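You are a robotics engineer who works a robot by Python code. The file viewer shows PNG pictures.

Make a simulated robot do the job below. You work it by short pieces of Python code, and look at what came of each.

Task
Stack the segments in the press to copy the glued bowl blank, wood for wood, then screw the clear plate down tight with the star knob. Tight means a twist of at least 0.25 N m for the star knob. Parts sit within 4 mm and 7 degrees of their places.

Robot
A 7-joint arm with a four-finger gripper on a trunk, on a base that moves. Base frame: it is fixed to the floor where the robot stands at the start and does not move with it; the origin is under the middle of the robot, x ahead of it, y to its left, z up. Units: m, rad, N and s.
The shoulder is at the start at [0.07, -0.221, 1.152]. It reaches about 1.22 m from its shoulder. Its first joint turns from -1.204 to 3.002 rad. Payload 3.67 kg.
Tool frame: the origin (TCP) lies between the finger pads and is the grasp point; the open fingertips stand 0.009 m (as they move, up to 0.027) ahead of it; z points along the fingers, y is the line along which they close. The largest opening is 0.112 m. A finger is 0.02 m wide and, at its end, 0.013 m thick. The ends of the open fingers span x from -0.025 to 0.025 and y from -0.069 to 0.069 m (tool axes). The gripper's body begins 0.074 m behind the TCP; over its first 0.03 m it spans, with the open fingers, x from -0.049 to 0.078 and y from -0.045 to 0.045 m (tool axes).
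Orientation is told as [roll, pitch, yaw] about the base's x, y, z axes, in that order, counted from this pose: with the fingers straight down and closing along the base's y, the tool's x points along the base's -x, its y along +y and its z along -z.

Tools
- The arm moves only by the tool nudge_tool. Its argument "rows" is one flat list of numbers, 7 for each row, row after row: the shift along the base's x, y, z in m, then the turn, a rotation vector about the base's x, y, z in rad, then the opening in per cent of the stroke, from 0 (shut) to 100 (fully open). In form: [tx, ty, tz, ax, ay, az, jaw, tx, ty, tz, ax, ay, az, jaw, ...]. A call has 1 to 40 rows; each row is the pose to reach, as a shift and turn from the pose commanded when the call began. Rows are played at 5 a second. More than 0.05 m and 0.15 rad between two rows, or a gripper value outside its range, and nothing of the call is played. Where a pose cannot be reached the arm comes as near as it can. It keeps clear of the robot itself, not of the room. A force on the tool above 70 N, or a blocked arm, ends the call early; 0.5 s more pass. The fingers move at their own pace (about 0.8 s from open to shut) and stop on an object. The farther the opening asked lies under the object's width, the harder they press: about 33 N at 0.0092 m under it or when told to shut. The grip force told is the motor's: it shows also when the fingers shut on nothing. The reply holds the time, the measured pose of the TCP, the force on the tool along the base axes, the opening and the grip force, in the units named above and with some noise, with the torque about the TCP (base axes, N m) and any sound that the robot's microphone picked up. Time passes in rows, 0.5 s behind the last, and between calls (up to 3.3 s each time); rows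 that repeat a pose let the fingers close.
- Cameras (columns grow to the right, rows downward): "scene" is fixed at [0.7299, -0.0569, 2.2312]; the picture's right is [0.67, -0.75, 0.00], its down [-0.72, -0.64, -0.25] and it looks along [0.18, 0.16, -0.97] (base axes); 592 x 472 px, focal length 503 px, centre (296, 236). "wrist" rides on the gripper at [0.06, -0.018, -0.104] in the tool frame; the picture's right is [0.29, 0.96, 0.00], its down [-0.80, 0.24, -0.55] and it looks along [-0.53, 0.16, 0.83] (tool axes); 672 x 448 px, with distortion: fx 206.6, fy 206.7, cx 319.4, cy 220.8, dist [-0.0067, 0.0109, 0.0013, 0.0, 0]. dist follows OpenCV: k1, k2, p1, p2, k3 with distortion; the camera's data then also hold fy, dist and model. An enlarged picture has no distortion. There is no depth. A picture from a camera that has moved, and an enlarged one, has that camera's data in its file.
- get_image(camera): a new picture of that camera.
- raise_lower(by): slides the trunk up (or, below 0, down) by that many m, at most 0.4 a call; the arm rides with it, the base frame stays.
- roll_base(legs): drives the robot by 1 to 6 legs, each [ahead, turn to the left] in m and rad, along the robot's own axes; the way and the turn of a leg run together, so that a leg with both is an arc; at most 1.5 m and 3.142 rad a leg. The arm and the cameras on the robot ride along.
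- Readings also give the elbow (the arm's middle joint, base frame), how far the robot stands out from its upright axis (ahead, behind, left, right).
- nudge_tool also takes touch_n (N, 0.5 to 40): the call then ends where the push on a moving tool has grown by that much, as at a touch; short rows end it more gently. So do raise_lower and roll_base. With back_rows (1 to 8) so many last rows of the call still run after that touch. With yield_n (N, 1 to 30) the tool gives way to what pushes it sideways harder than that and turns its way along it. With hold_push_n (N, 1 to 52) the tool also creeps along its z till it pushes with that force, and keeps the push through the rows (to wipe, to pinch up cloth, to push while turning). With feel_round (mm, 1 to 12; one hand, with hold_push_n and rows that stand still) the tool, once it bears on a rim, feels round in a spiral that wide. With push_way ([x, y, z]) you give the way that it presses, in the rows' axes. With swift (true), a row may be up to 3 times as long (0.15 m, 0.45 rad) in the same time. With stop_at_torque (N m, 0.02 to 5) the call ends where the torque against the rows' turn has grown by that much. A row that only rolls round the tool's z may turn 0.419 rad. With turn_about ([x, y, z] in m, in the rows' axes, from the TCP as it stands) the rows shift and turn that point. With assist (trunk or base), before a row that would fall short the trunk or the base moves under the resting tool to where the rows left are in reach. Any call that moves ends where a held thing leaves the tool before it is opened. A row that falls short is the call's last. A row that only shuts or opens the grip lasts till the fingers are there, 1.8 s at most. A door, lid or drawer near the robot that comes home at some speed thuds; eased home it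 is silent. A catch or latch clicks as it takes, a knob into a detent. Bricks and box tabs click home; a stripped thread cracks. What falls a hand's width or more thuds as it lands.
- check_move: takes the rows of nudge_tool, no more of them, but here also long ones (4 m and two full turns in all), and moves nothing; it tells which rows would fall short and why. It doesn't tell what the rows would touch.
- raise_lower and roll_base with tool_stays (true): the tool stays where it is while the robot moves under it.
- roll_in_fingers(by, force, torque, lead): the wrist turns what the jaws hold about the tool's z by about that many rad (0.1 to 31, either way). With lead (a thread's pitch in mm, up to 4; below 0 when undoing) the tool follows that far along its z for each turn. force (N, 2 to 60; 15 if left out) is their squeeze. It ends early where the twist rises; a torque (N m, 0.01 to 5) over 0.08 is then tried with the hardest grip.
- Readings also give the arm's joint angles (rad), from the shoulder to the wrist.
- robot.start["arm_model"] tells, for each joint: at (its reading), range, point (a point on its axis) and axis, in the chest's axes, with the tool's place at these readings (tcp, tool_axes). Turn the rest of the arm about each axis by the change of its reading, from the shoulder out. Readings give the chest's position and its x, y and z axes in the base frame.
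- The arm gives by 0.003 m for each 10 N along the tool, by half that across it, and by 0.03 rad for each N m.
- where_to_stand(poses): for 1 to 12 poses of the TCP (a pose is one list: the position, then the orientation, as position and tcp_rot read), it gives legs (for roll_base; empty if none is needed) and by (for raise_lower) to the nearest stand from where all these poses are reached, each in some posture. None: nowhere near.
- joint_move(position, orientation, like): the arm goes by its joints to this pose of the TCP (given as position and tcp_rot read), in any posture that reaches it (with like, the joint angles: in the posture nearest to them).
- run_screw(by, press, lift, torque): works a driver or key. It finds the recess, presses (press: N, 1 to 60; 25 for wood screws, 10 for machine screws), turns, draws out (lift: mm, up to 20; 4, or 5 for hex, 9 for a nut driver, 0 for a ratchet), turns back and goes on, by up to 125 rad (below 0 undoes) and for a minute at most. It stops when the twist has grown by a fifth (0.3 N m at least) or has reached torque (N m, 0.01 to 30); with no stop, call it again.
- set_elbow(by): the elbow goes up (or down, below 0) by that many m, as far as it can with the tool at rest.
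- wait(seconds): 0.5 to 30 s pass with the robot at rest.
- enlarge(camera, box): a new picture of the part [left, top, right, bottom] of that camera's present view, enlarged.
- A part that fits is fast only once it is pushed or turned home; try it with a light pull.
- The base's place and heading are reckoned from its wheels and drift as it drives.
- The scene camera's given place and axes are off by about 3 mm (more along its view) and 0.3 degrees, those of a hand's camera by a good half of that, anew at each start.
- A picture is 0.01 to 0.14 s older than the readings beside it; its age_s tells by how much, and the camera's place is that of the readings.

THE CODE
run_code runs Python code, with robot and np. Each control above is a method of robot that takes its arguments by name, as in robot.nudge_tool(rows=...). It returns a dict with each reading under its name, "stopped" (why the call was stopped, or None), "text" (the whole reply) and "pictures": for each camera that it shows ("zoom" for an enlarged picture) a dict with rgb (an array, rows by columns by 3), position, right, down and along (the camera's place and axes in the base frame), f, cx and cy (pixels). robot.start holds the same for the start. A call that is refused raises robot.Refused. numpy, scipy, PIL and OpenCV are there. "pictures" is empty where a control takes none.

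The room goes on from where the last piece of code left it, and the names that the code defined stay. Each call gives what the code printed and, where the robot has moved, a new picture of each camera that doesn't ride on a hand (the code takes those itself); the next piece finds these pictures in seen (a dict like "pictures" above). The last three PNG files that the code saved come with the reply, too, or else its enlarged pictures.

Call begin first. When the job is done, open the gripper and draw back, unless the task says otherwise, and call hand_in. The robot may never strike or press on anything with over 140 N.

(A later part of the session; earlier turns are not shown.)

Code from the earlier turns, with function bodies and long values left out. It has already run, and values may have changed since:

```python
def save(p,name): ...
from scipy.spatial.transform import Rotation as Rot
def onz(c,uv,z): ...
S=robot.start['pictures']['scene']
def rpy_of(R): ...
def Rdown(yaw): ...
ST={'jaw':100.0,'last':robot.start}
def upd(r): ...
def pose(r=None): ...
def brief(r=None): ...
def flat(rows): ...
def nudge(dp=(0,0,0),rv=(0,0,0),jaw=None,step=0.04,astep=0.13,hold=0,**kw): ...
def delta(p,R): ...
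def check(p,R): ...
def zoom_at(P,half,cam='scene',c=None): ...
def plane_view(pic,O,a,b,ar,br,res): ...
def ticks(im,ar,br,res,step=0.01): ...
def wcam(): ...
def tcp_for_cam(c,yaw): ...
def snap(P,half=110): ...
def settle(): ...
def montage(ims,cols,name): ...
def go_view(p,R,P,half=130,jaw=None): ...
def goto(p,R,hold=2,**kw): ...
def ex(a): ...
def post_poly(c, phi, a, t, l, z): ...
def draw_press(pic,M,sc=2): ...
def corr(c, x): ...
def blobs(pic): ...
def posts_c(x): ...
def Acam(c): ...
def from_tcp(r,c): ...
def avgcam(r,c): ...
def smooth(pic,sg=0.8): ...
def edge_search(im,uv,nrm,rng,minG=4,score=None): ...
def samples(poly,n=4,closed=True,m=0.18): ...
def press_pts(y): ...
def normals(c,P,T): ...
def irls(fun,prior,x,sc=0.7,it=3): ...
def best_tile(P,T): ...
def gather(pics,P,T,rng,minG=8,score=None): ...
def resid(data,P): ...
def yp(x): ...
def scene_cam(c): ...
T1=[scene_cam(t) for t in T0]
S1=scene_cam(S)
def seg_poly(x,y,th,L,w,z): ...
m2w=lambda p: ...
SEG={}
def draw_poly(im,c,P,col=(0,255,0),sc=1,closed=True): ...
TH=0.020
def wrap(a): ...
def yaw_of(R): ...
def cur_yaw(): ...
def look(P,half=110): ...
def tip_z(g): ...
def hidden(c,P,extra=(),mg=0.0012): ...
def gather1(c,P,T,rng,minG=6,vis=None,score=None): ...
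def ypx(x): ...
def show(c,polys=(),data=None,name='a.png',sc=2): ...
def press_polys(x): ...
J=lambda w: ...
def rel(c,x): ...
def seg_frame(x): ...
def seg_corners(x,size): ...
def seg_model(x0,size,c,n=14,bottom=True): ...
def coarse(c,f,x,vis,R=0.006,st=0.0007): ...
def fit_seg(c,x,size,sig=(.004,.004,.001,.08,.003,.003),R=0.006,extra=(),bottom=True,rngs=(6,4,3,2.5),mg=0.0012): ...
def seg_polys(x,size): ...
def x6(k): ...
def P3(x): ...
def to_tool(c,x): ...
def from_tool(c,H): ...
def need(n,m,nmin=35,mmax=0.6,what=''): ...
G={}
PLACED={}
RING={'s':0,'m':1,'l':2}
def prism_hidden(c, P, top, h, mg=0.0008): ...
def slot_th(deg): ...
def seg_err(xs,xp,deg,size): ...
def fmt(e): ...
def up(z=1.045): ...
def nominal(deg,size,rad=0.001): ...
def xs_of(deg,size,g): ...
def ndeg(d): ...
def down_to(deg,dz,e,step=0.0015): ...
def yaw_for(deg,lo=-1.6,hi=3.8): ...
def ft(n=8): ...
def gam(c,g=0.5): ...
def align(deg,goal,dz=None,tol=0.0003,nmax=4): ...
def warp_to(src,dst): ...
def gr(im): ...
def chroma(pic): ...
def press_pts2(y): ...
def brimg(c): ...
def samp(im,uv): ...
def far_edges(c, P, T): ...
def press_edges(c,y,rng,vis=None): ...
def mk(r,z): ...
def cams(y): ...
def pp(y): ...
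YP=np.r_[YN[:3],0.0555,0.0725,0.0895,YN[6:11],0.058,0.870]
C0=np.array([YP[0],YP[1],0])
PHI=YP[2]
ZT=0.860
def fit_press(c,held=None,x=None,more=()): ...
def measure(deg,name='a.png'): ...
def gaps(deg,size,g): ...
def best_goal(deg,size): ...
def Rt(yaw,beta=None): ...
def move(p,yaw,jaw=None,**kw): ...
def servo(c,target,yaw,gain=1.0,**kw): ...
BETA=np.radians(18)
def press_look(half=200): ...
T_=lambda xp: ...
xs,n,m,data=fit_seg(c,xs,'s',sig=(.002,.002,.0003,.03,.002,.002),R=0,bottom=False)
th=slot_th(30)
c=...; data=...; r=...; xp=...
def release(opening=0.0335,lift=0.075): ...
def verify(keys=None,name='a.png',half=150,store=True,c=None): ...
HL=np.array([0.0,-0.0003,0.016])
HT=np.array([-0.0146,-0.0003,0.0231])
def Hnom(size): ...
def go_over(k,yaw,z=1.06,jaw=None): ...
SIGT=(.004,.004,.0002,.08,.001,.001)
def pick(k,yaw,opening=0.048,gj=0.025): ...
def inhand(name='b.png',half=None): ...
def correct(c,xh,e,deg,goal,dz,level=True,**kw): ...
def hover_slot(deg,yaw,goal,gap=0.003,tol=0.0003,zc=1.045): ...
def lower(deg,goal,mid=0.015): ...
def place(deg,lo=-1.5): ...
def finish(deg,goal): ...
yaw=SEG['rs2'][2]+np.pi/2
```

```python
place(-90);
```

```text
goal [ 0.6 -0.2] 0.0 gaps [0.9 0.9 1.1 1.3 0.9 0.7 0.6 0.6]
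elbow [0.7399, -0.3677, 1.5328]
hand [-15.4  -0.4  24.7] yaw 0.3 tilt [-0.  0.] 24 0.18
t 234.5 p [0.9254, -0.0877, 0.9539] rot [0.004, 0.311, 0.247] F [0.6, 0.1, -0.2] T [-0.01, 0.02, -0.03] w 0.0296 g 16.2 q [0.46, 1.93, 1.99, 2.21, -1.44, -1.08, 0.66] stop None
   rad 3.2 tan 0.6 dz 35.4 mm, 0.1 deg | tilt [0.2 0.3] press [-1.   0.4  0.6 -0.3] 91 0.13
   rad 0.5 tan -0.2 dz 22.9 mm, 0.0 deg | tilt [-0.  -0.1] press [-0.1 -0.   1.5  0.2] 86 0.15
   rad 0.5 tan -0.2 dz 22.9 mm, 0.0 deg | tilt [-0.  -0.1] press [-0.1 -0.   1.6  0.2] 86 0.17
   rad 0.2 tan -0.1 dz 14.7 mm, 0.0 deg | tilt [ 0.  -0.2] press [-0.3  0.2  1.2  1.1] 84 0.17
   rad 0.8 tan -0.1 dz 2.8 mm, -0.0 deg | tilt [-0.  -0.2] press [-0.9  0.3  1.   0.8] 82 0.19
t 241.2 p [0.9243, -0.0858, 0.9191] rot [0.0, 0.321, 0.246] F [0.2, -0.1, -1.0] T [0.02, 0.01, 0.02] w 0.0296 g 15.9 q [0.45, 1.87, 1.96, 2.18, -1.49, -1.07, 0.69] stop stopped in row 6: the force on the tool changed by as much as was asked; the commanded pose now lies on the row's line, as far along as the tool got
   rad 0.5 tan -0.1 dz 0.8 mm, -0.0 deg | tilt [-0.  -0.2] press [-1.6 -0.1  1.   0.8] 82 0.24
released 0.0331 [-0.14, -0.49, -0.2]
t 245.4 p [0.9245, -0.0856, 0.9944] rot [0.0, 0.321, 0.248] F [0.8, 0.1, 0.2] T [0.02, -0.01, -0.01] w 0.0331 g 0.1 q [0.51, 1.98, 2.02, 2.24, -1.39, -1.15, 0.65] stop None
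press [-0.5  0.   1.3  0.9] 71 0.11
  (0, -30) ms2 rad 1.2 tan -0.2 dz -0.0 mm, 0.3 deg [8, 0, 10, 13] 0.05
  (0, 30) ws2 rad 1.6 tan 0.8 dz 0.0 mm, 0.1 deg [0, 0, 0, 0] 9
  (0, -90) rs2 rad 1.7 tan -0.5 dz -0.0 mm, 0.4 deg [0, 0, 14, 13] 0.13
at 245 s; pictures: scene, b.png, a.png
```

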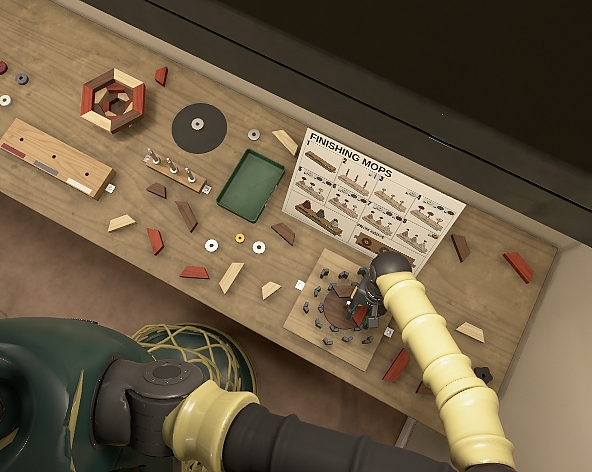

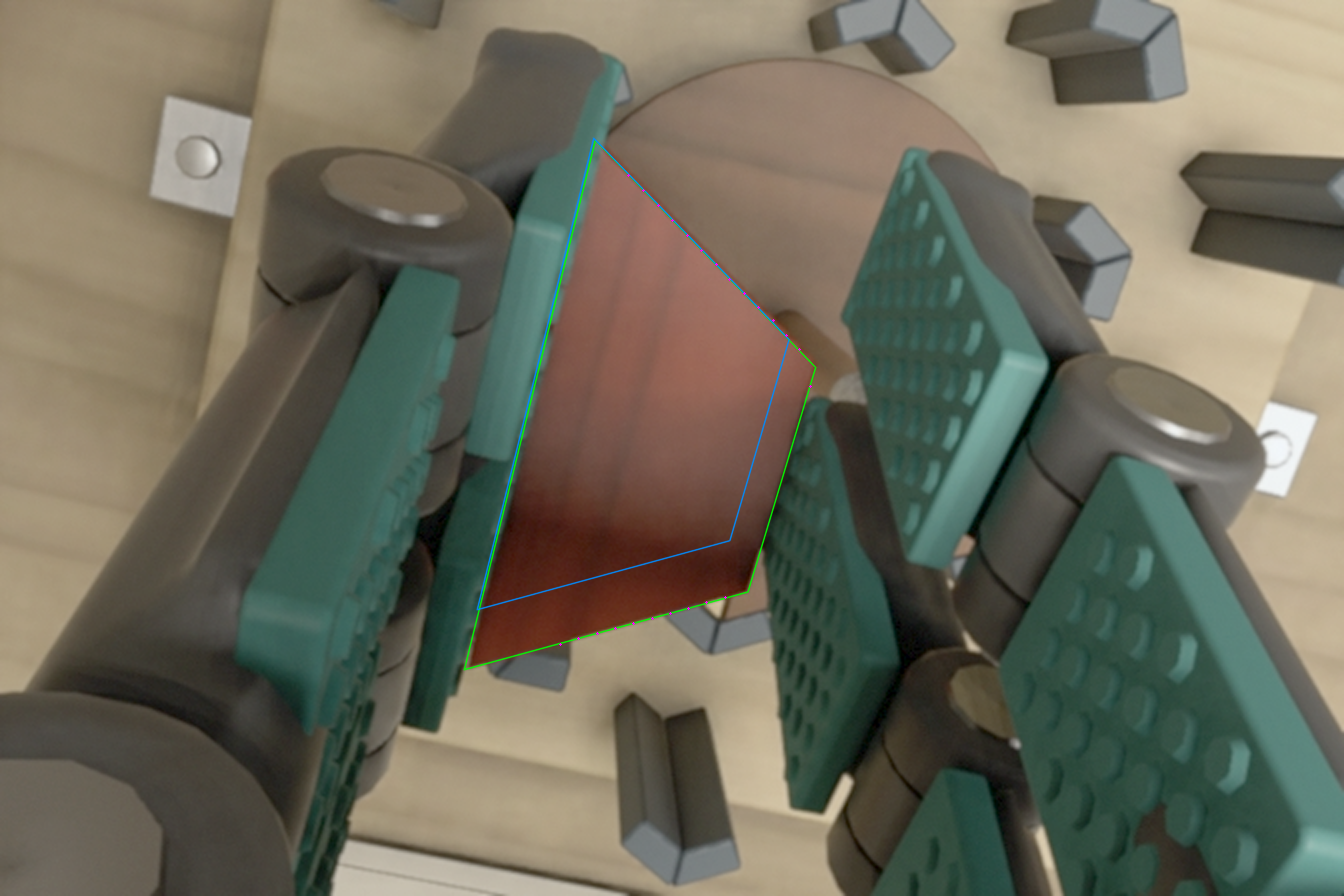

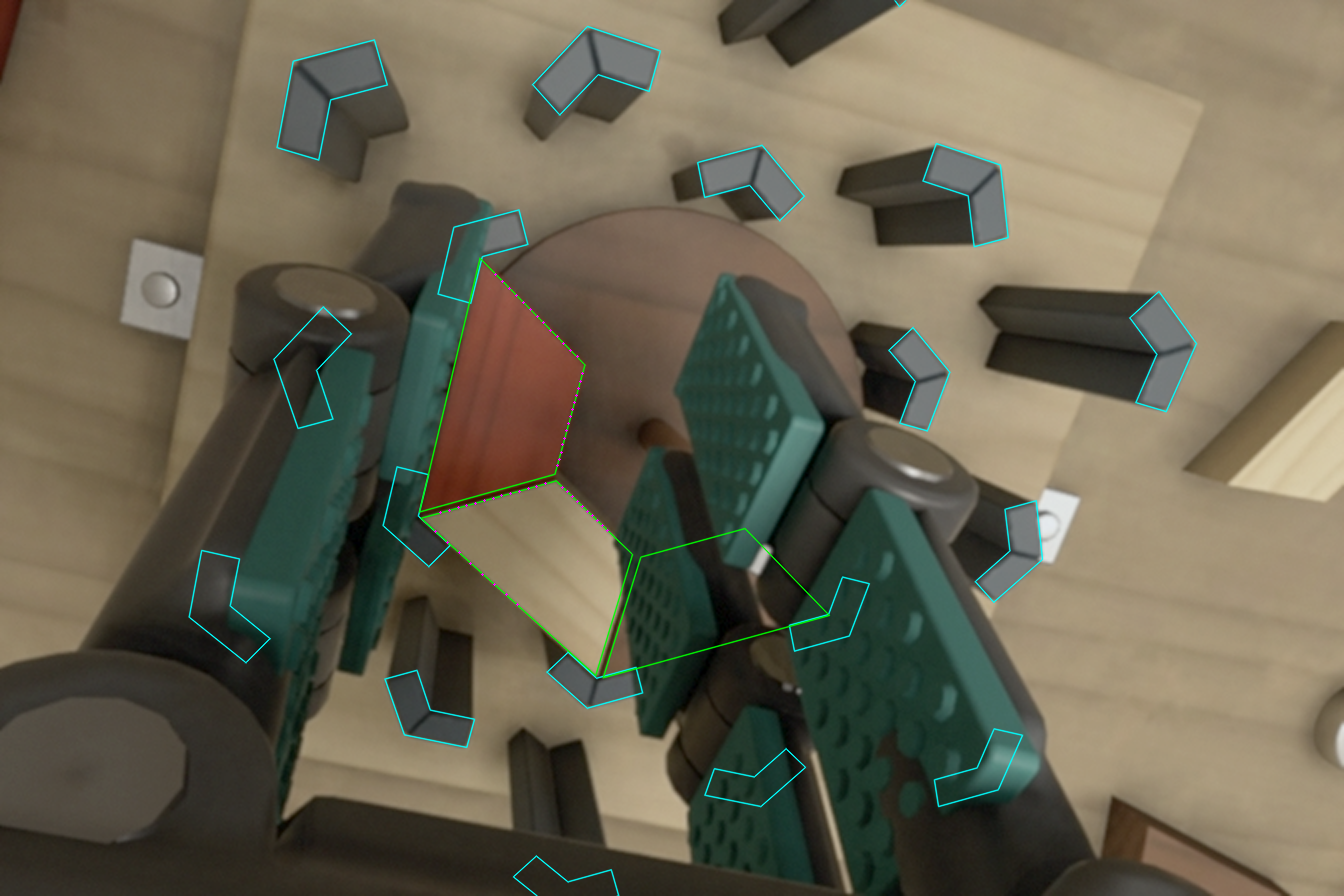

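```python
PLACED[(0,-90)]=('rs2',xs_of(-90,'s',(0.0015,-0.0005,0.003)))
SEG['rs1']=np.array([1.0755,0.8365,np.radians(-54.3)])
up(1.05); yaw=SEG['rs1'][2]-np.pi/2+2*np.pi; print(yaw)
move([0.95,0.35,1.06],1.5); brief(); print(ST['last']['elbow'])
go_over('rs1',yaw)
c=look(P3(x6('rs1')),120); xs,n,m,data=fit_seg(c,x6('rs1'),'s',sig=SIGT,R=0.012); print(xs,n,m); show(gam(c,0.7),seg_polys(xs,'s'),data);
```

```text
3.7646751965517686
t 251.1 p [0.9496, 0.3497, 1.0604] rot [-0.002, 0.314, 1.504] F [0.0, -0.2, -0.1] T [-0.03, 0.02, -0.01] w 0.0331 g 0.2 q [1.25, 0.93, 1.8, 2.11, -1.66, -1.94, 0.31] stop None
[1.0224, -0.0557, 1.2437]
over rs1 elbow [0.9779, 0.3228, 1.3402] q [ 1.59  0.19  1.39  1.1  -1.73 -1.24 -2.16]
[ 1.0771  0.8397  0.86   -0.9451 -0.     -0.    ] 36 0.10593313875109366
at 255 s; pictures: scene, a.png
```

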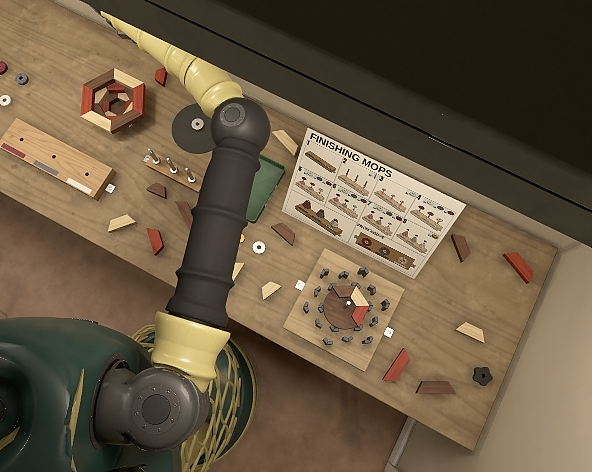

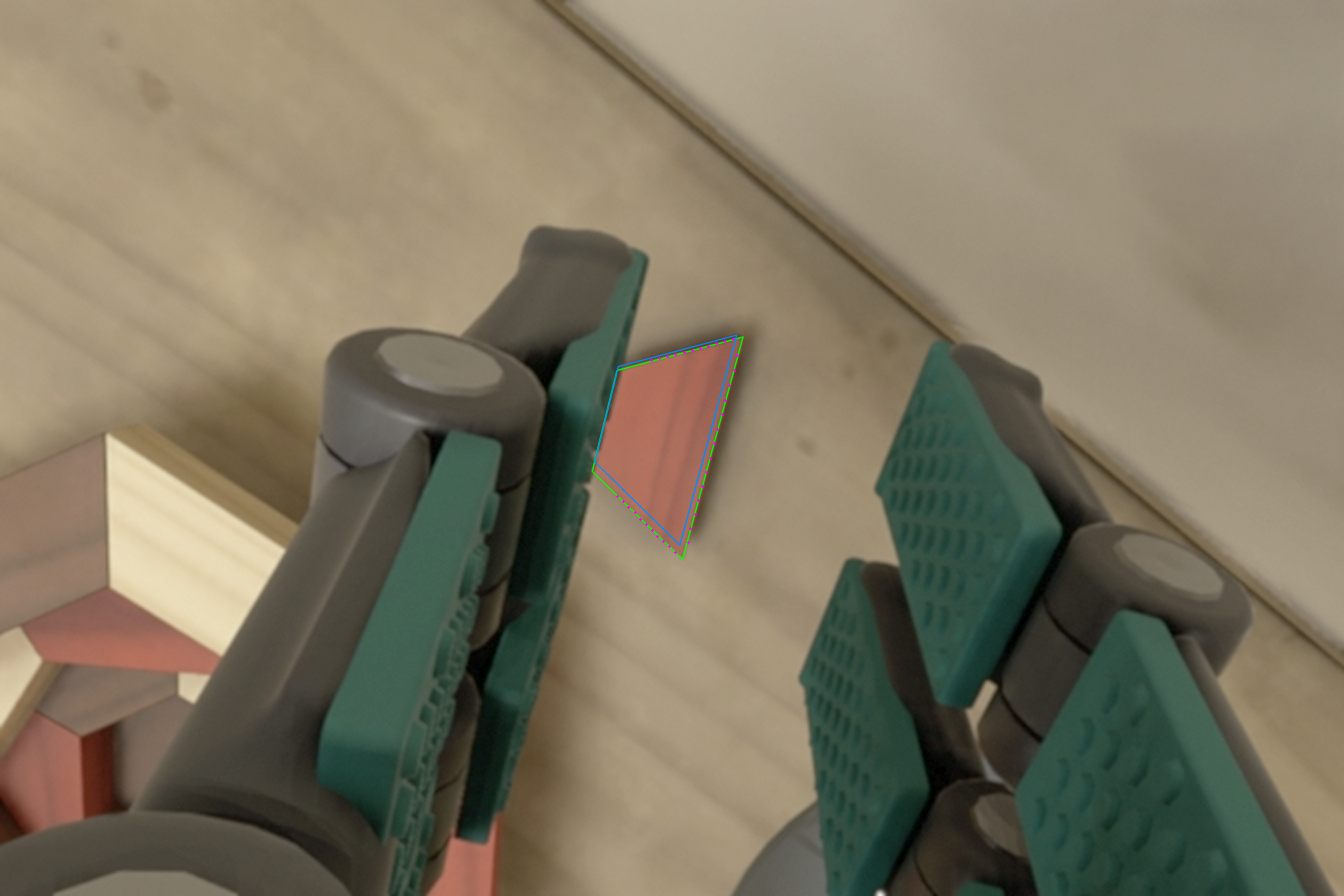

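```python
Vh=ex(PHI);Uh=ex(PHI+np.pi/2)
Q=onz(c,np.array([[575,5],[950,335],[1340,648]])/2,0.84); print(Q@Vh,Q@Uh,P3(xs)@Vh)
SEG['rs1']=np.array([xs[0],xs[1],xs[3]])
zc=zoom_at(pose()[0]+[0,0,0.1],50,c=S1) if False else None
print(ST['last']['stands out'])
```

```text
[1.3266 1.3234 1.3264] [0.6267 0.4942 0.3298] 1.2517656417665652
[1.028, 0.28, 0.3, 0.375]
at 255 s; pictures: none, as the robot has not moved
```

```python
def pick(k,yaw,opening=0.048,gj=0.025):
    size=k[1]; xs=x6(k); hf={'s':110,'m':135,'l':160}[size]; Hn=Hnom(size); ST['beta']=0.0 if size=='l' else BETA
    al=lambda xs:yaw+wrap(2*(xs[3]+np.pi/2-yaw))/2
    tg=lambda xs:P3(xs)-Rt(al(xs))@Hn
    def see(tag,R,nmin,half):
        c=look(P3(xs),half); x0=xs.copy(); x0[2]=ZT; x0[4:]=0
        x2,n,m,data=fit_seg(c,x0,size,sig=SIGT,R=R,mg=0.0006); print(tag,x2[:4],n,round(m,2),'off',((c['tp']-tg(x2))*1000).round(1))
        show(gam(c,0.7),seg_polys(x2,size),data); need(n,m,nmin,0.8,tag); return c,x2
    r=move(tg(xs)+[0,0,0.065],yaw,jaw=J(opening),step=0.025,touch_n=12) if G.get('careful') else move(tg(xs)+[0,0,0.065],yaw,jaw=J(opening),step=0.03)
    brief(); print('elbow',ST['last']['elbow'])
    if r['stopped']: raise RuntimeError(r['text'])
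    c,xs=see('hover',0.006,33,hf-20)
    r=servo(c,tg(xs)+[0,0,0.018],al(xs),step=0.012,touch_n=10)
    if r['stopped']: raise RuntimeError(r['text'])
    c,xs=see('low',0.003,26,hf)
    r=servo(c,tg(xs),al(xs),gain=0.8,step=0.004,touch_n=6)
    if r['stopped']: raise RuntimeError(r['text'])
    c,xs=see('down',0.002,22,hf); d=tg(xs)-c['tp']
    if np.abs(d[:2]).max()>0.0015 or d[2]<-0.001 or d[2]>0.0016:
        nudge(d*0.5,hold=2); c,xs=see('down2',0.001,22,hf)
    H=to_tool(c,xs)
    r=nudge(jaw=J(gj),hold=2); brief()
    if r['grip_force']<4 or not 0.026<r['gripper_width']<0.033: raise RuntimeError('grip '+r['text'])
    side=np.sign(H[1][1,0]); upv=H[1][:,2].copy(); upv[1]=0; upv/=np.linalg.norm(upv); nv=np.array([0,side,0.])
    H=(np.array([H[0][0],Hn[1],H[0][2]]),np.c_[nv,np.cross(upv,nv),upv])
    G.update(k=k,size=size,H=H,H0=H,side=side); print('H0',(H[0]*1000).round(1))
    nudge([0,0,0.008],step=0.003,hold=0); r=nudge([0,0,0.04],step=0.012,hold=2)
    return inhand()
_v=verify
G['careful']=True
pick('rs1',yaw); G['careful']=False
up(1.06); move([0.95,0.6,1.06],2.6); brief(); print(ST['last']['elbow'])
move([0.90,0.25,1.06],1.0); brief(); print(ST['last']['elbow'])
```

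```text
t 260.3 p [1.0829, 0.8426, 0.9502] rot [-0.001, 0.311, -2.519] F [-0.4, 0.7, 1.0] T [-0.04, -0.02, 0.01] w 0.048 g 0.0 q [1.48, 0.15, 1.34, 1.02, -1.79, -1.13, -2.15] stop None
elbow [0.9678, 0.3401, 1.2823]
hover [ 1.0782  0.8397  0.8599 -0.9486] 56 0.44 off [-0.4 -1.3 63.7]
low [ 1.0777  0.8392  0.86   -0.949 ] 56 0.2 off [-0.3  0.2 18.9]
down [ 1.0782  0.8391  0.8599 -0.9438] 50 0.46 off [ 0.7 -0.3 -0. ]
t 265.4 p [1.0844, 0.844, 0.8862] rot [-0.003, 0.317, -2.521] F [0.9, -1.0, 0.2] T [-0.03, 0.01, -0.01] w 0.0299 g 13.2 q [1.41, 0.12, 1.32, 0.95, -1.82, -1.06, -2.17] stop None
H0 [-15.1  -0.3  22.9]
hand [-15.3  -0.5  23. ] yaw 0.1 tilt [-0.01 -0.02] 36 0.25
t 271.8 p [0.9517, 0.5992, 1.0606] rot [0.0, 0.322, 2.599] F [-0.1, -1.2, -0.1] T [0.0, -0.01, -0.02] w 0.0299 g 13.2 q [1.67, 0.48, 1.32, 1.8, -1.72, -1.62, -0.63] stop None
[1.0335, 0.1879, 1.3692]
t 275.2 p [0.8989, 0.25, 1.0595] rot [-0.001, 0.314, 1.005] F [0.6, 0.2, -0.6] T [0.04, 0.0, 0.0] w 0.0299 g 13.2 q [1.68, 1.17, 1.31, 2.3, -1.43, -1.65, 0.76] stop None
[0.996, -0.1646, 1.3432]
at 275 s; pictures: scene, a.png, b.png
```

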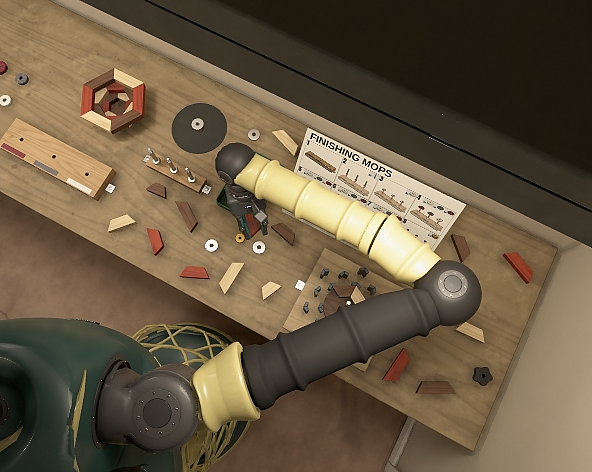

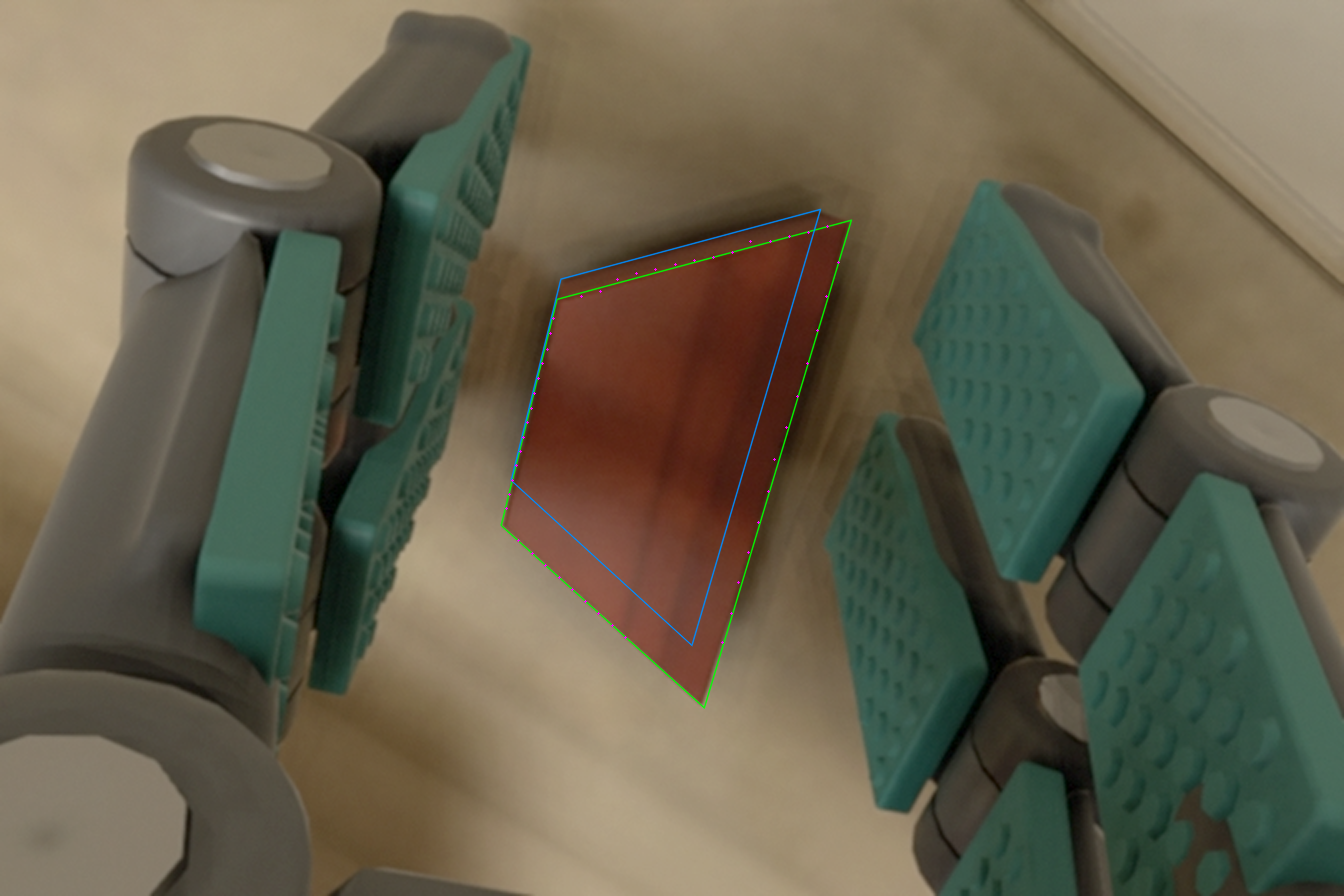

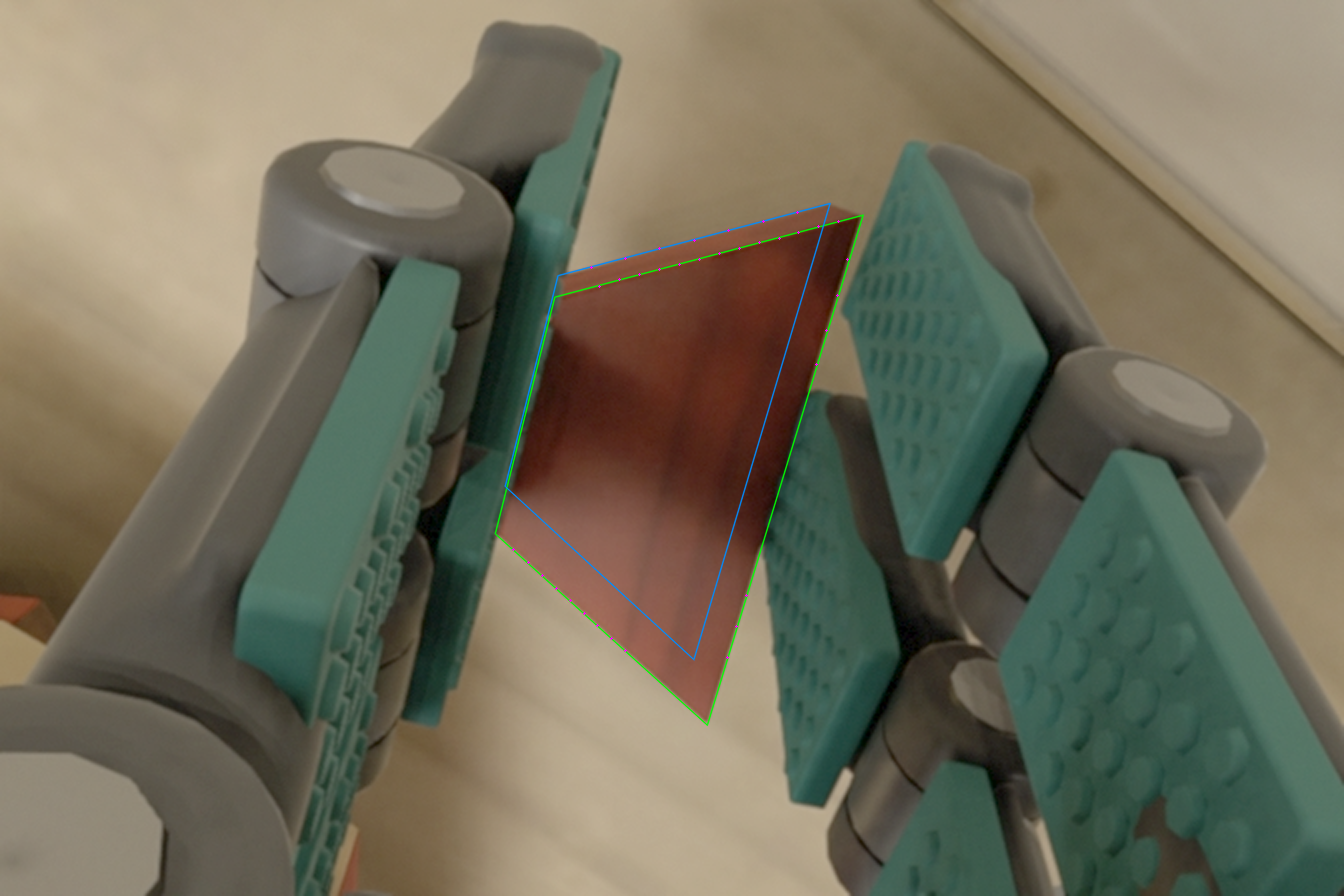

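```python
def elbow_up(zmin=1.45,zt=1.55):
    z=ST['last']['elbow'][2]
    if z<zmin:
        r=upd(robot.set_elbow(by=float(zt-z))); settle(); print('elbow ->',r['elbow'],np.round(r['joint angles'],2))
move([0.91,0.0,1.05],0.25); elbow_up()
place(90);
```

```text
elbow -> [0.7986, -0.3255, 1.5492] [ 0.21  2.03  2.42  2.34 -1.27 -1.12  0.8 ]
goal [0.7 0.3] 0.1 gaps [0.7 0.8 1.4 0.9 0.4 0.5 0.6 0.7]
elbow [0.7942, -0.3363, 1.5407]
hand [-15.4  -0.4  22.9] yaw -0.04 tilt [0.02 0.08] 35 0.5
t 288.4 p [0.9048, -0.0083, 0.9515] rot [0.0, 0.318, 0.252] F [-0.8, 0.5, 0.5] T [0.02, 0.04, -0.02] w 0.0299 g 13.8 q [0.35, 1.83, 2.17, 2.29, -1.5, -1.15, 0.87] stop None
   rad 1.3 tan -0.2 dz 34.3 mm, -0.1 deg | tilt [-0.   0.1] press [-0.4  0.3  0.8  0.6] 77 0.14
   rad 1.8 tan -0.1 dz 22.7 mm, -0.1 deg | tilt [0.  0.1] press [-0.1  0.4 -1.1  0.1] 66 0.11
   rad 1.1 tan 0.8 dz 23.0 mm, 0.5 deg | tilt [-0.3 -0.3] press [-1.   0.9 -0.9  0.7] 66 0.11
   rad 0.2 tan -0.0 dz 23.4 mm, -0.0 deg | tilt [ 0.2 -0.5] press [-0.8 -0.4  0.6  0.5] 67 0.11
   rad 0.6 tan 0.2 dz 22.8 mm, -0.0 deg | tilt [ 0.1 -0.5] press [-0.8 -0.3  0.2  0.6] 66 0.11
   rad 0.6 tan 0.2 dz 22.9 mm, -0.0 deg | tilt [ 0.1 -0.5] press [-0.8 -0.4  0.1  0.5] 66 0.13
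   rad 0.7 tan 0.8 dz 15.3 mm, -0.0 deg | tilt [ 0.1 -0.5] press [-0.4 -0.4 -0.1  0.3] 61 0.15
   rad 0.5 tan 1.1 dz 3.4 mm, 0.0 deg | tilt [ 0.1 -0.5] press [ 0.2 -0.1 -0.2  1.2] 47 0.1
[-0.29, -0.02, 0.18]
   rad 1.3 tan 0.4 dz 2.9 mm, -0.0 deg | tilt [ 0.1 -0.5] press [-0.8  0.2  0.6  1. ] 46 0.12
t 297.9 p [0.9049, -0.0081, 0.918] rot [-0.003, 0.307, 0.251] F [0.8, -0.6, 2.2] T [0.03, 0.02, -0.03] w 0.0299 g 13.2 q [0.31, 1.78, 2.16, 2.26, -1.57, -1.12, 0.9] stop stopped in row 5: the force on the tool changed by as much as was asked; the commanded pose now lies on the row's line, as far along as the tool got
   rad 1.5 tan -0.4 dz 1.2 mm, 0.0 deg | tilt [ 0.2 -0.5] press [-0.9  0.6 -0.   0.5] 46 0.12
released 0.0333 [0.01, 0.49, 0.25]
t 302.4 p [0.9051, -0.0093, 0.9926] rot [-0.001, 0.307, 0.251] F [-0.2, -0.6, -1.0] T [-0.01, 0.0, -0.01] w 0.0333 g 0.1 q [0.39, 1.89, 2.21, 2.32, -1.44, -1.18, 0.86] stop None
press [ 0.3 -0.6  0.1  0.4] 85 0.12
  (0, -30) ms2 rad 1.2 tan -0.2 dz 0.0 mm, 0.3 deg [0, 0, 0, 0] 9
  (0, 30) ws2 rad 1.5 tan 1.2 dz -0.0 mm, 0.4 deg [6, 12, 0, 0] 0.13
  (0, -90) rs2 rad 1.6 tan -0.4 dz 0.0 mm, 0.1 deg [14, 0, 0, 12] 0.12
  (0, 90) rs1 rad 1.4 tan -0.5 dz -0.0 mm, 0.1 deg [14, 13, 0, 0] 0.12
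at 302 s; pictures: scene, b.png, a.png
```

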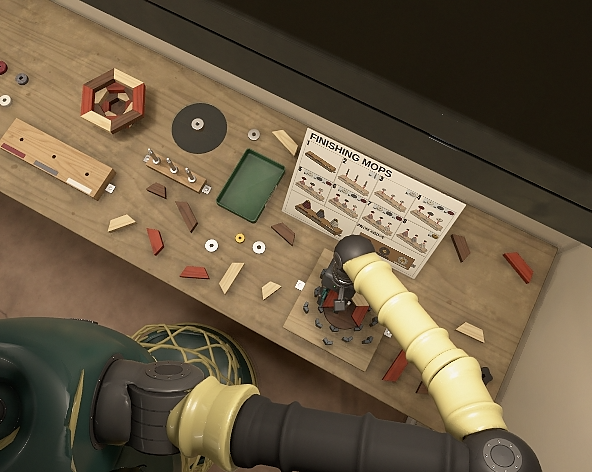

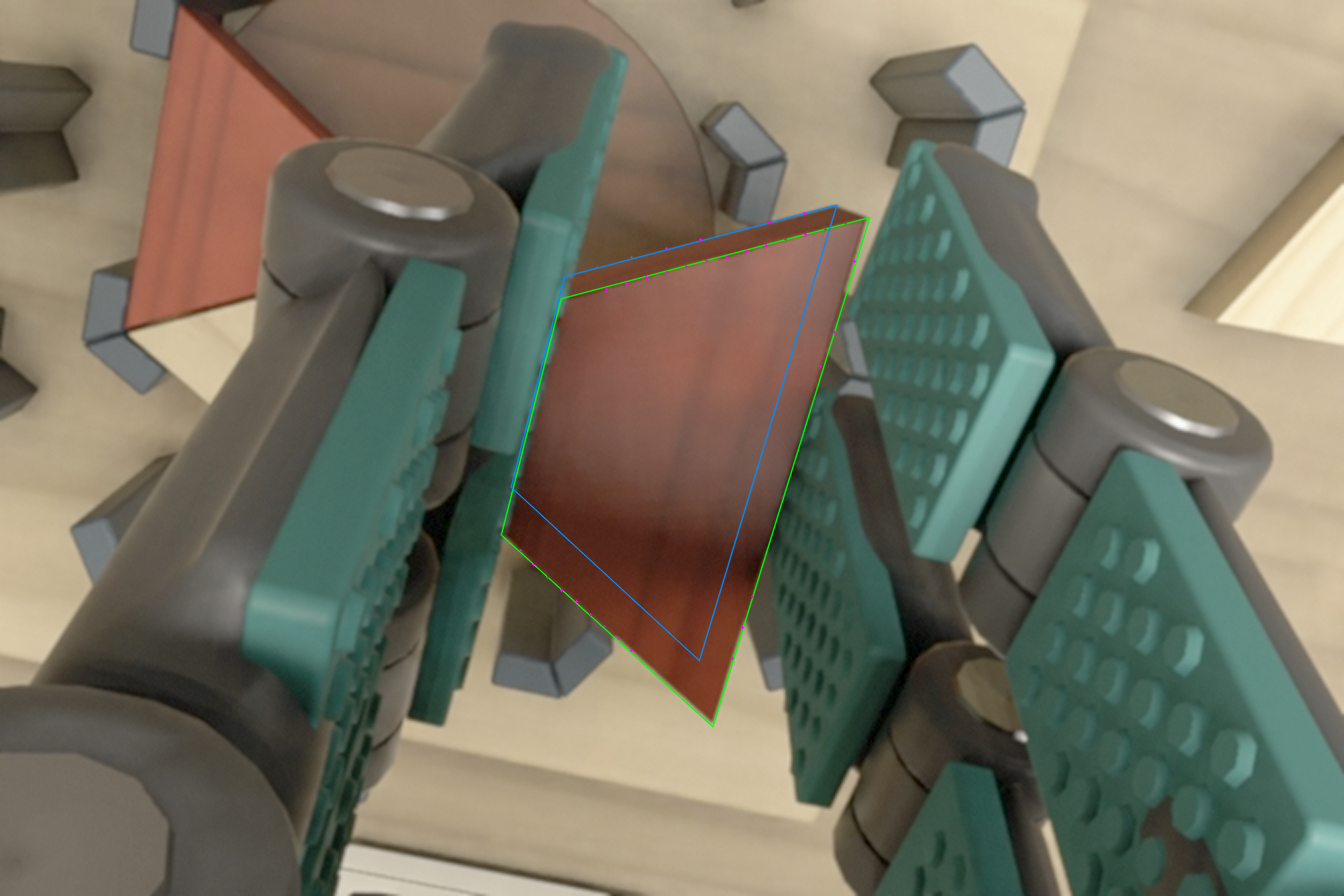

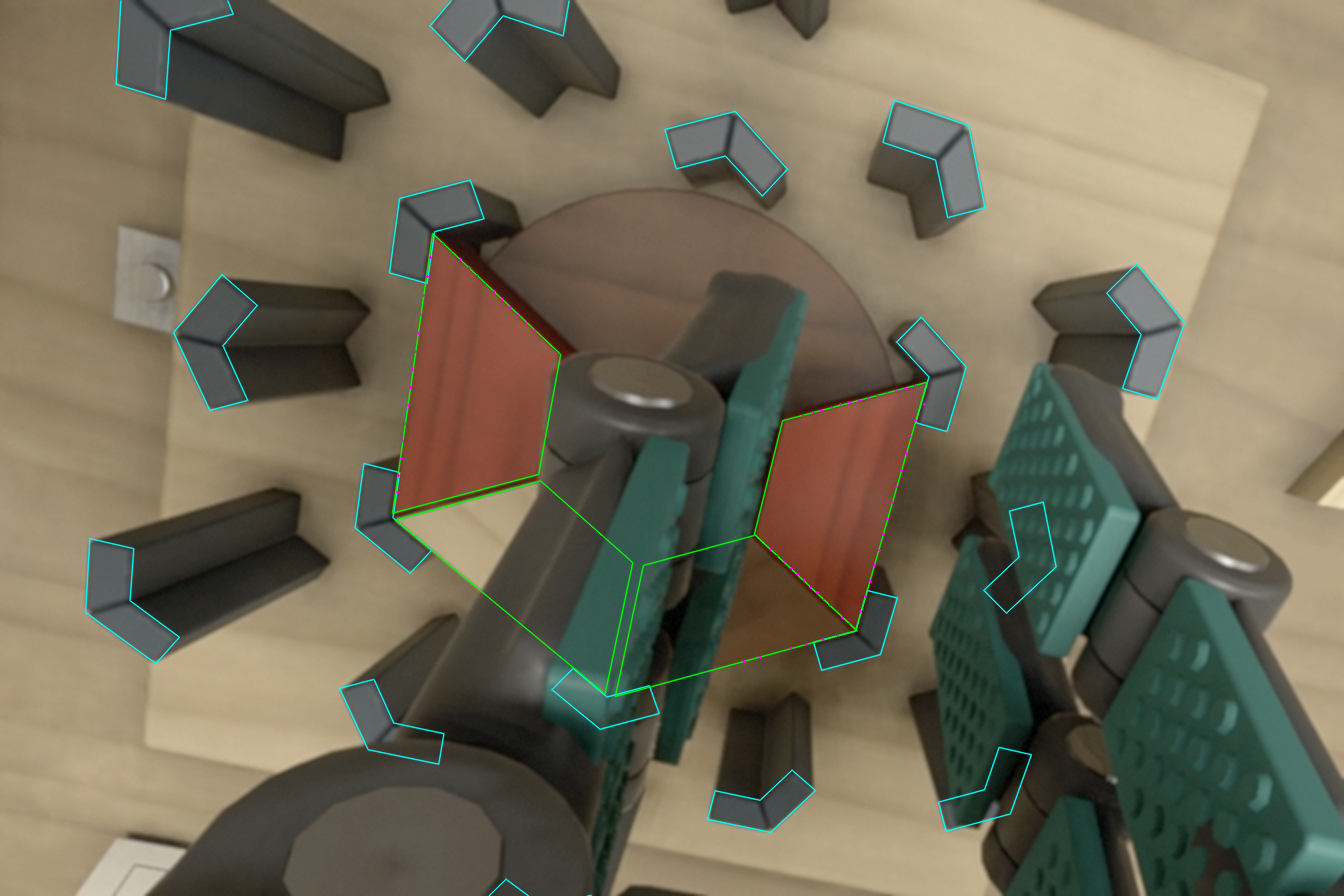

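```python
PLACED[(0,90)]=('rs1',xs_of(90,'s',(0.0014,-0.0005,0.002)))
def check_path(wps):
    # wps: list of (pos,yaw,beta); rows relative to the present pose
    p0,R0_=pose(); rows=[]; pp,yy,bb=p0,cur_yaw(),ST['beta']; marks=[]
    for p,y,b in wps:
        n=int(max(1,np.ceil(abs(y-yy)/1.0)))
        for i in range(1,n+1):
            s=i/n; R=Rt(yy+(y-yy)*s,bb+(b-bb)*s)
            rows.append(list(pp+(np.array(p)-pp)*s-p0)+list(Rot.from_matrix(R@R0_.T).as_rotvec())+[ST['jaw']])
        pp,yy,bb=np.array(p),y,b; marks.append(len(rows))
    print(marks,robot.check_move(rows=flat(rows))['text'])
def plan(k,yaw,deg,yaw2,via=(),zc=1.045):
    size=k[1]; b=0 if size=='l' else BETA; Hn=Hnom(size)
    a=P3(x6(k))-Rt(yaw,b)@Hn; t=P3(nominal(deg,size))-Rt(yaw2,b)@Hn; hi=lambda p:[p[0],p[1],zc]
    check_path([(hi(pose()[0]),cur_yaw(),ST['beta']),(hi(a),yaw,b),(a,yaw,b),(hi(a),yaw,b)]+[(v[0],v[1],b) for v in via]+[(hi(t),yaw2,b),(t,yaw2,b)])
y1=SEG['ms1'][2]+np.pi/2
plan('ms1',y1,150,slot_th(150)+np.pi/2-2*np.pi)
plan('ms1',y1+np.pi,150,slot_th(150)-np.pi/2)
```

```text
[1, 2, 3, 4, 6, 7] would fall short: row 2, 4, 5, 6 (row 2: joint 4 at its end (1 is at the shoulder); short by 0.022 m and 0.052 rad; another posture of the arm reaches the last pose; with assist the robot looks for a place from which the rows are in reach)
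[1, 4, 5, 6, 8, 9] would fall short: row 3, 4, 5, 6, 7, 8 (row 3: joint 4 at its end (1 is at the shoulder); short by 0.047 m and 0.768 rad; another posture of the arm reaches the last pose; with assist the robot looks for a place from which the rows are in reach)
at 302 s; pictures: scene
```

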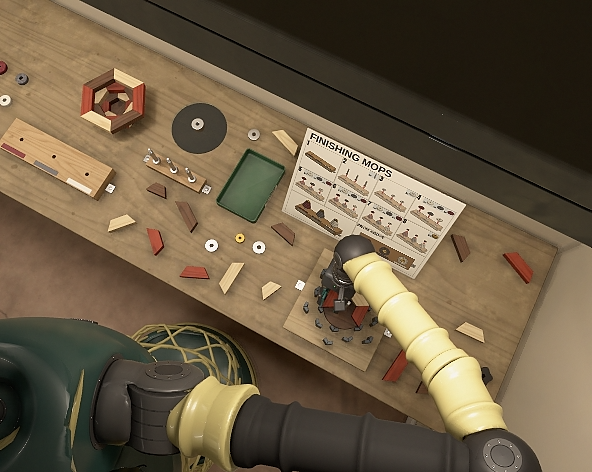

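```python
ST['beta']=0.0
move([0.95,-0.03,1.05],0.25,jaw=100); brief()
r=upd(robot.roll_base(legs=[[0,-0.49]],tool_stays=True)); print(r['text'])
r=settle()
c=look(C0+[0,0,0.89],150); save(c,'raw.png')
xp,n,m,data=fit_press(c); print(xp,n,m); show(c,press_polys(xp),data);
```

```text
t 303.8 p [0.9504, -0.0286, 1.0503] rot [0.0, 0.004, 0.251] F [0.2, 0.0, -0.2] T [0.05, -0.03, 0.0] w 0.1122 g 0.1 q [0.5, 2.08, 2.15, 2.38, -1.55, -0.96, 0.84] stop None
t: 309.3
position: [0.9483, -0.0336, 1.0497]
tcp_rot: [0.002, 0.006, 0.238]
force: [-0.5, 0.1, -0.5]
ft_torque: [0.01, -0.03, 0.02]
gripper_width: 0.1122
grip_force: 0.0
joint angles: [0.682, 1.079, 2.464, 2.211, -1.833, -1.848, 0.831]
elbow: [0.6955, -0.425, 1.1519]
trunk travel left (down, up): [-0.788, 0.052]
robot x, y, heading: [0.3408, 0.2025, 0.151]
stands out: [0.632, 0.28, 0.3, 0.766]
chest position: [0.3378, 0.2001, 1.3404]
chest axes: [[0.9889, 0.1487, -0.0003], [-0.1487, 0.9889, 0.0006], [0.0004, -0.0005, 1.0]]
[-0.0007 -0.0035 -0.0059 -0.0002] 139 0.11569494029645833
at 310 s; pictures: scene, raw.png, a.png
```

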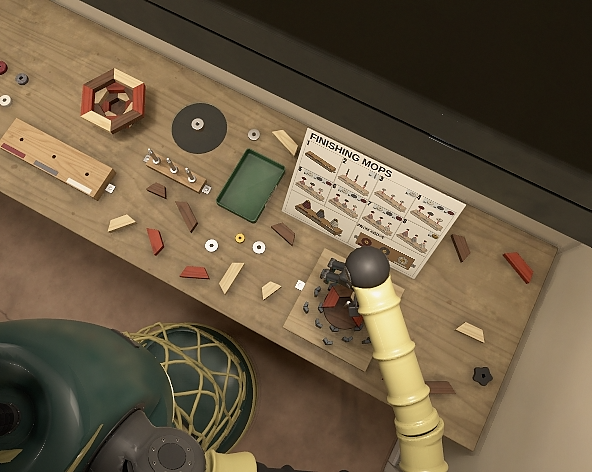

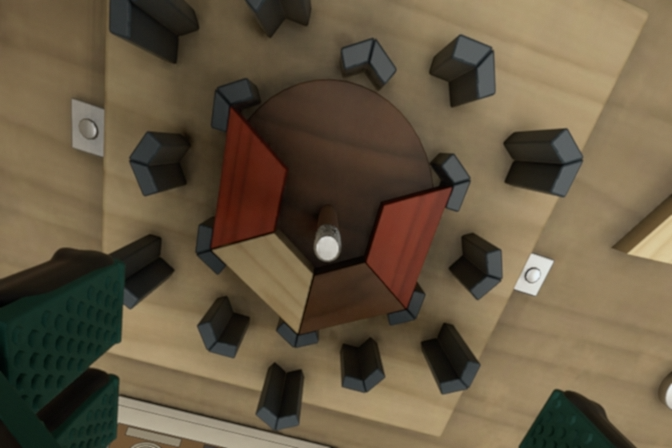

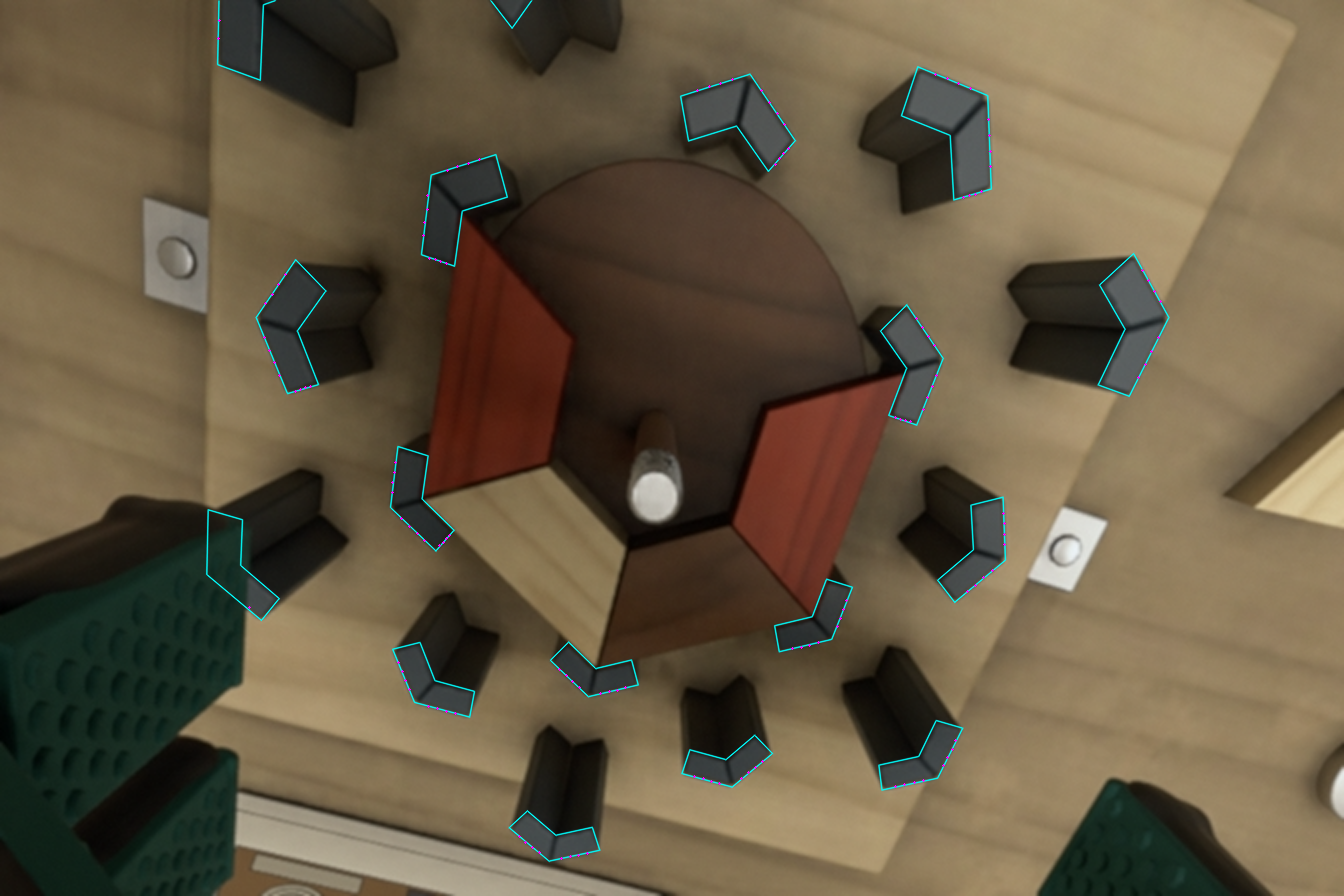

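```python
r=upd(robot.set_elbow(by=0.45)); settle(); brief(); print(r['elbow'])
c=look(C0+[0,0,0.89],150); xp2,n,m,data=fit_press(c,x=xp.copy()); print(xp2,n,m)
def reframe(xp):
    global C0,PHI,T1,S1,Vh,Uh
    Rz=Rot.from_rotvec([0,0,xp[2]]).as_matrix()[:2,:2]; c0=C0[:2].copy()
    f=lambda p:Rz@(p-c0)+c0+xp[:2]
    for k in SEG: SEG[k]=np.r_[f(SEG[k][:2]),SEG[k][2]+xp[2]]
    for k,(nm,x) in PLACED.items():
        x=x.copy(); x[:2]=f(x[:2]); x[3]+=xp[2]; PLACED[k]=(nm,x)
    YP[:3]+=xp[:3]; C0=np.array([YP[0],YP[1],0]); PHI=YP[2]; S1=scene_cam(S); Vh=ex(PHI);Uh=ex(PHI+np.pi/2)
reframe((xp+xp2)/2); print(C0,PHI)
verify(c=c)
y1=SEG['ms1'][2]+np.pi/2
plan('ms1',y1,150,slot_th(150)+np.pi/2-2*np.pi)
plan('ms1',y1+np.pi,150,slot_th(150)-np.pi/2)
```

```text
Traceback (most recent call last):
  File "code60", line 2, in <module>
    r=upd(robot.set_elbow(by=0.45)); settle(); brief(); print(r['elbow'])
          ~~~~~~~~~~~~~~~^^^^^^^^^
Refused: 0.45 is not a number from -0.4 to 0.4
at 310 s; pictures: none, as the robot has not moved
```

```python
def elbow_up(zmin=1.45,zt=1.56):
    z=ST['last']['elbow'][2]
    if z<zmin:
        r=upd(robot.set_elbow(by=float(min(0.4,zt-z)))); settle(); print('elbow ->',r['elbow'],np.round(r['joint angles'],2))
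elbow_up(); brief()
c=look(C0+[0,0,0.89],150); xp2,n,m,data=fit_press(c,x=xp.copy()); print(xp2,n,m)
def reframe(xp):
    global C0,PHI,T1,S1,Vh,Uh
    Rz=Rot.from_rotvec([0,0,xp[2]]).as_matrix()[:2,:2]; c0=C0[:2].copy()
    f=lambda p:Rz@(p-c0)+c0+xp[:2]
    for k in SEG: SEG[k]=np.r_[f(SEG[k][:2]),SEG[k][2]+xp[2]]
    for k,(nm,x) in list(PLACED.items()):
        x=x.copy(); x[:2]=f(x[:2]); x[3]+=xp[2]; PLACED[k]=(nm,x)
    YP[:3]+=xp[:3]; C0=np.array([YP[0],YP[1],0]); PHI=YP[2]; S1=scene_cam(S); Vh=ex(PHI);Uh=ex(PHI+np.pi/2)
reframe((xp+xp2)/2); print(C0,PHI)
verify(c=c)
y1=SEG['ms1'][2]+np.pi/2
plan('ms1',y1,150,slot_th(150)+np.pi/2-2*np.pi)
plan('ms1',y1+np.pi,150,slot_th(150)-np.pi/2)
```

```text
elbow -> [0.748, -0.3794, 1.5369] [ 2.35  0.94  0.44  2.21 -1.45 -0.97  0.89]
t 315.5 p [0.9472, -0.0333, 1.0505] rot [0.002, 0.006, 0.238] F [0.2, 0.2, -0.3] T [0.0, 0.0, -0.02] w 0.1122 g 0.0 q [2.35, 0.94, 0.44, 2.21, -1.45, -0.97, 0.89] stop None
[-0.0012 -0.0035 -0.0056  0.0001] 138 0.12263321429624213
[ 0.9217 -0.0498  0.    ] 0.24505391377049388
press [-0.2 -0.   0.1  0.1] 138 0.11
  (0, -30) ms2 rad 1.1 tan -0.0 dz 0.0 mm, 0.3 deg [14, 14, 14, 14] 0.27
  (0, 30) ws2 rad 1.7 tan 1.3 dz 0.0 mm, 0.4 deg [14, 14, 14, 5] 0.24
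  (0, -90) rs2 rad 1.5 tan -0.5 dz -0.0 mm, 0.0 deg [14, 0, 14, 14] 0.18
  (0, 90) rs1 rad 1.6 tan -0.3 dz -0.0 mm, -0.0 deg [14, 14, 14, 0] 0.14
[1, 2, 3, 4, 6, 7] every row is in reach
[1, 4, 5, 6, 8, 9] would fall short: row 4, 6, 7 (row 4: joint 4 at its end (1 is at the shoulder); short by 0.015 m and 0.192 rad; another posture of the arm reaches the last pose; with assist the robot looks for a place from which the rows are in reach)
at 316 s; pictures: scene, a.png
```

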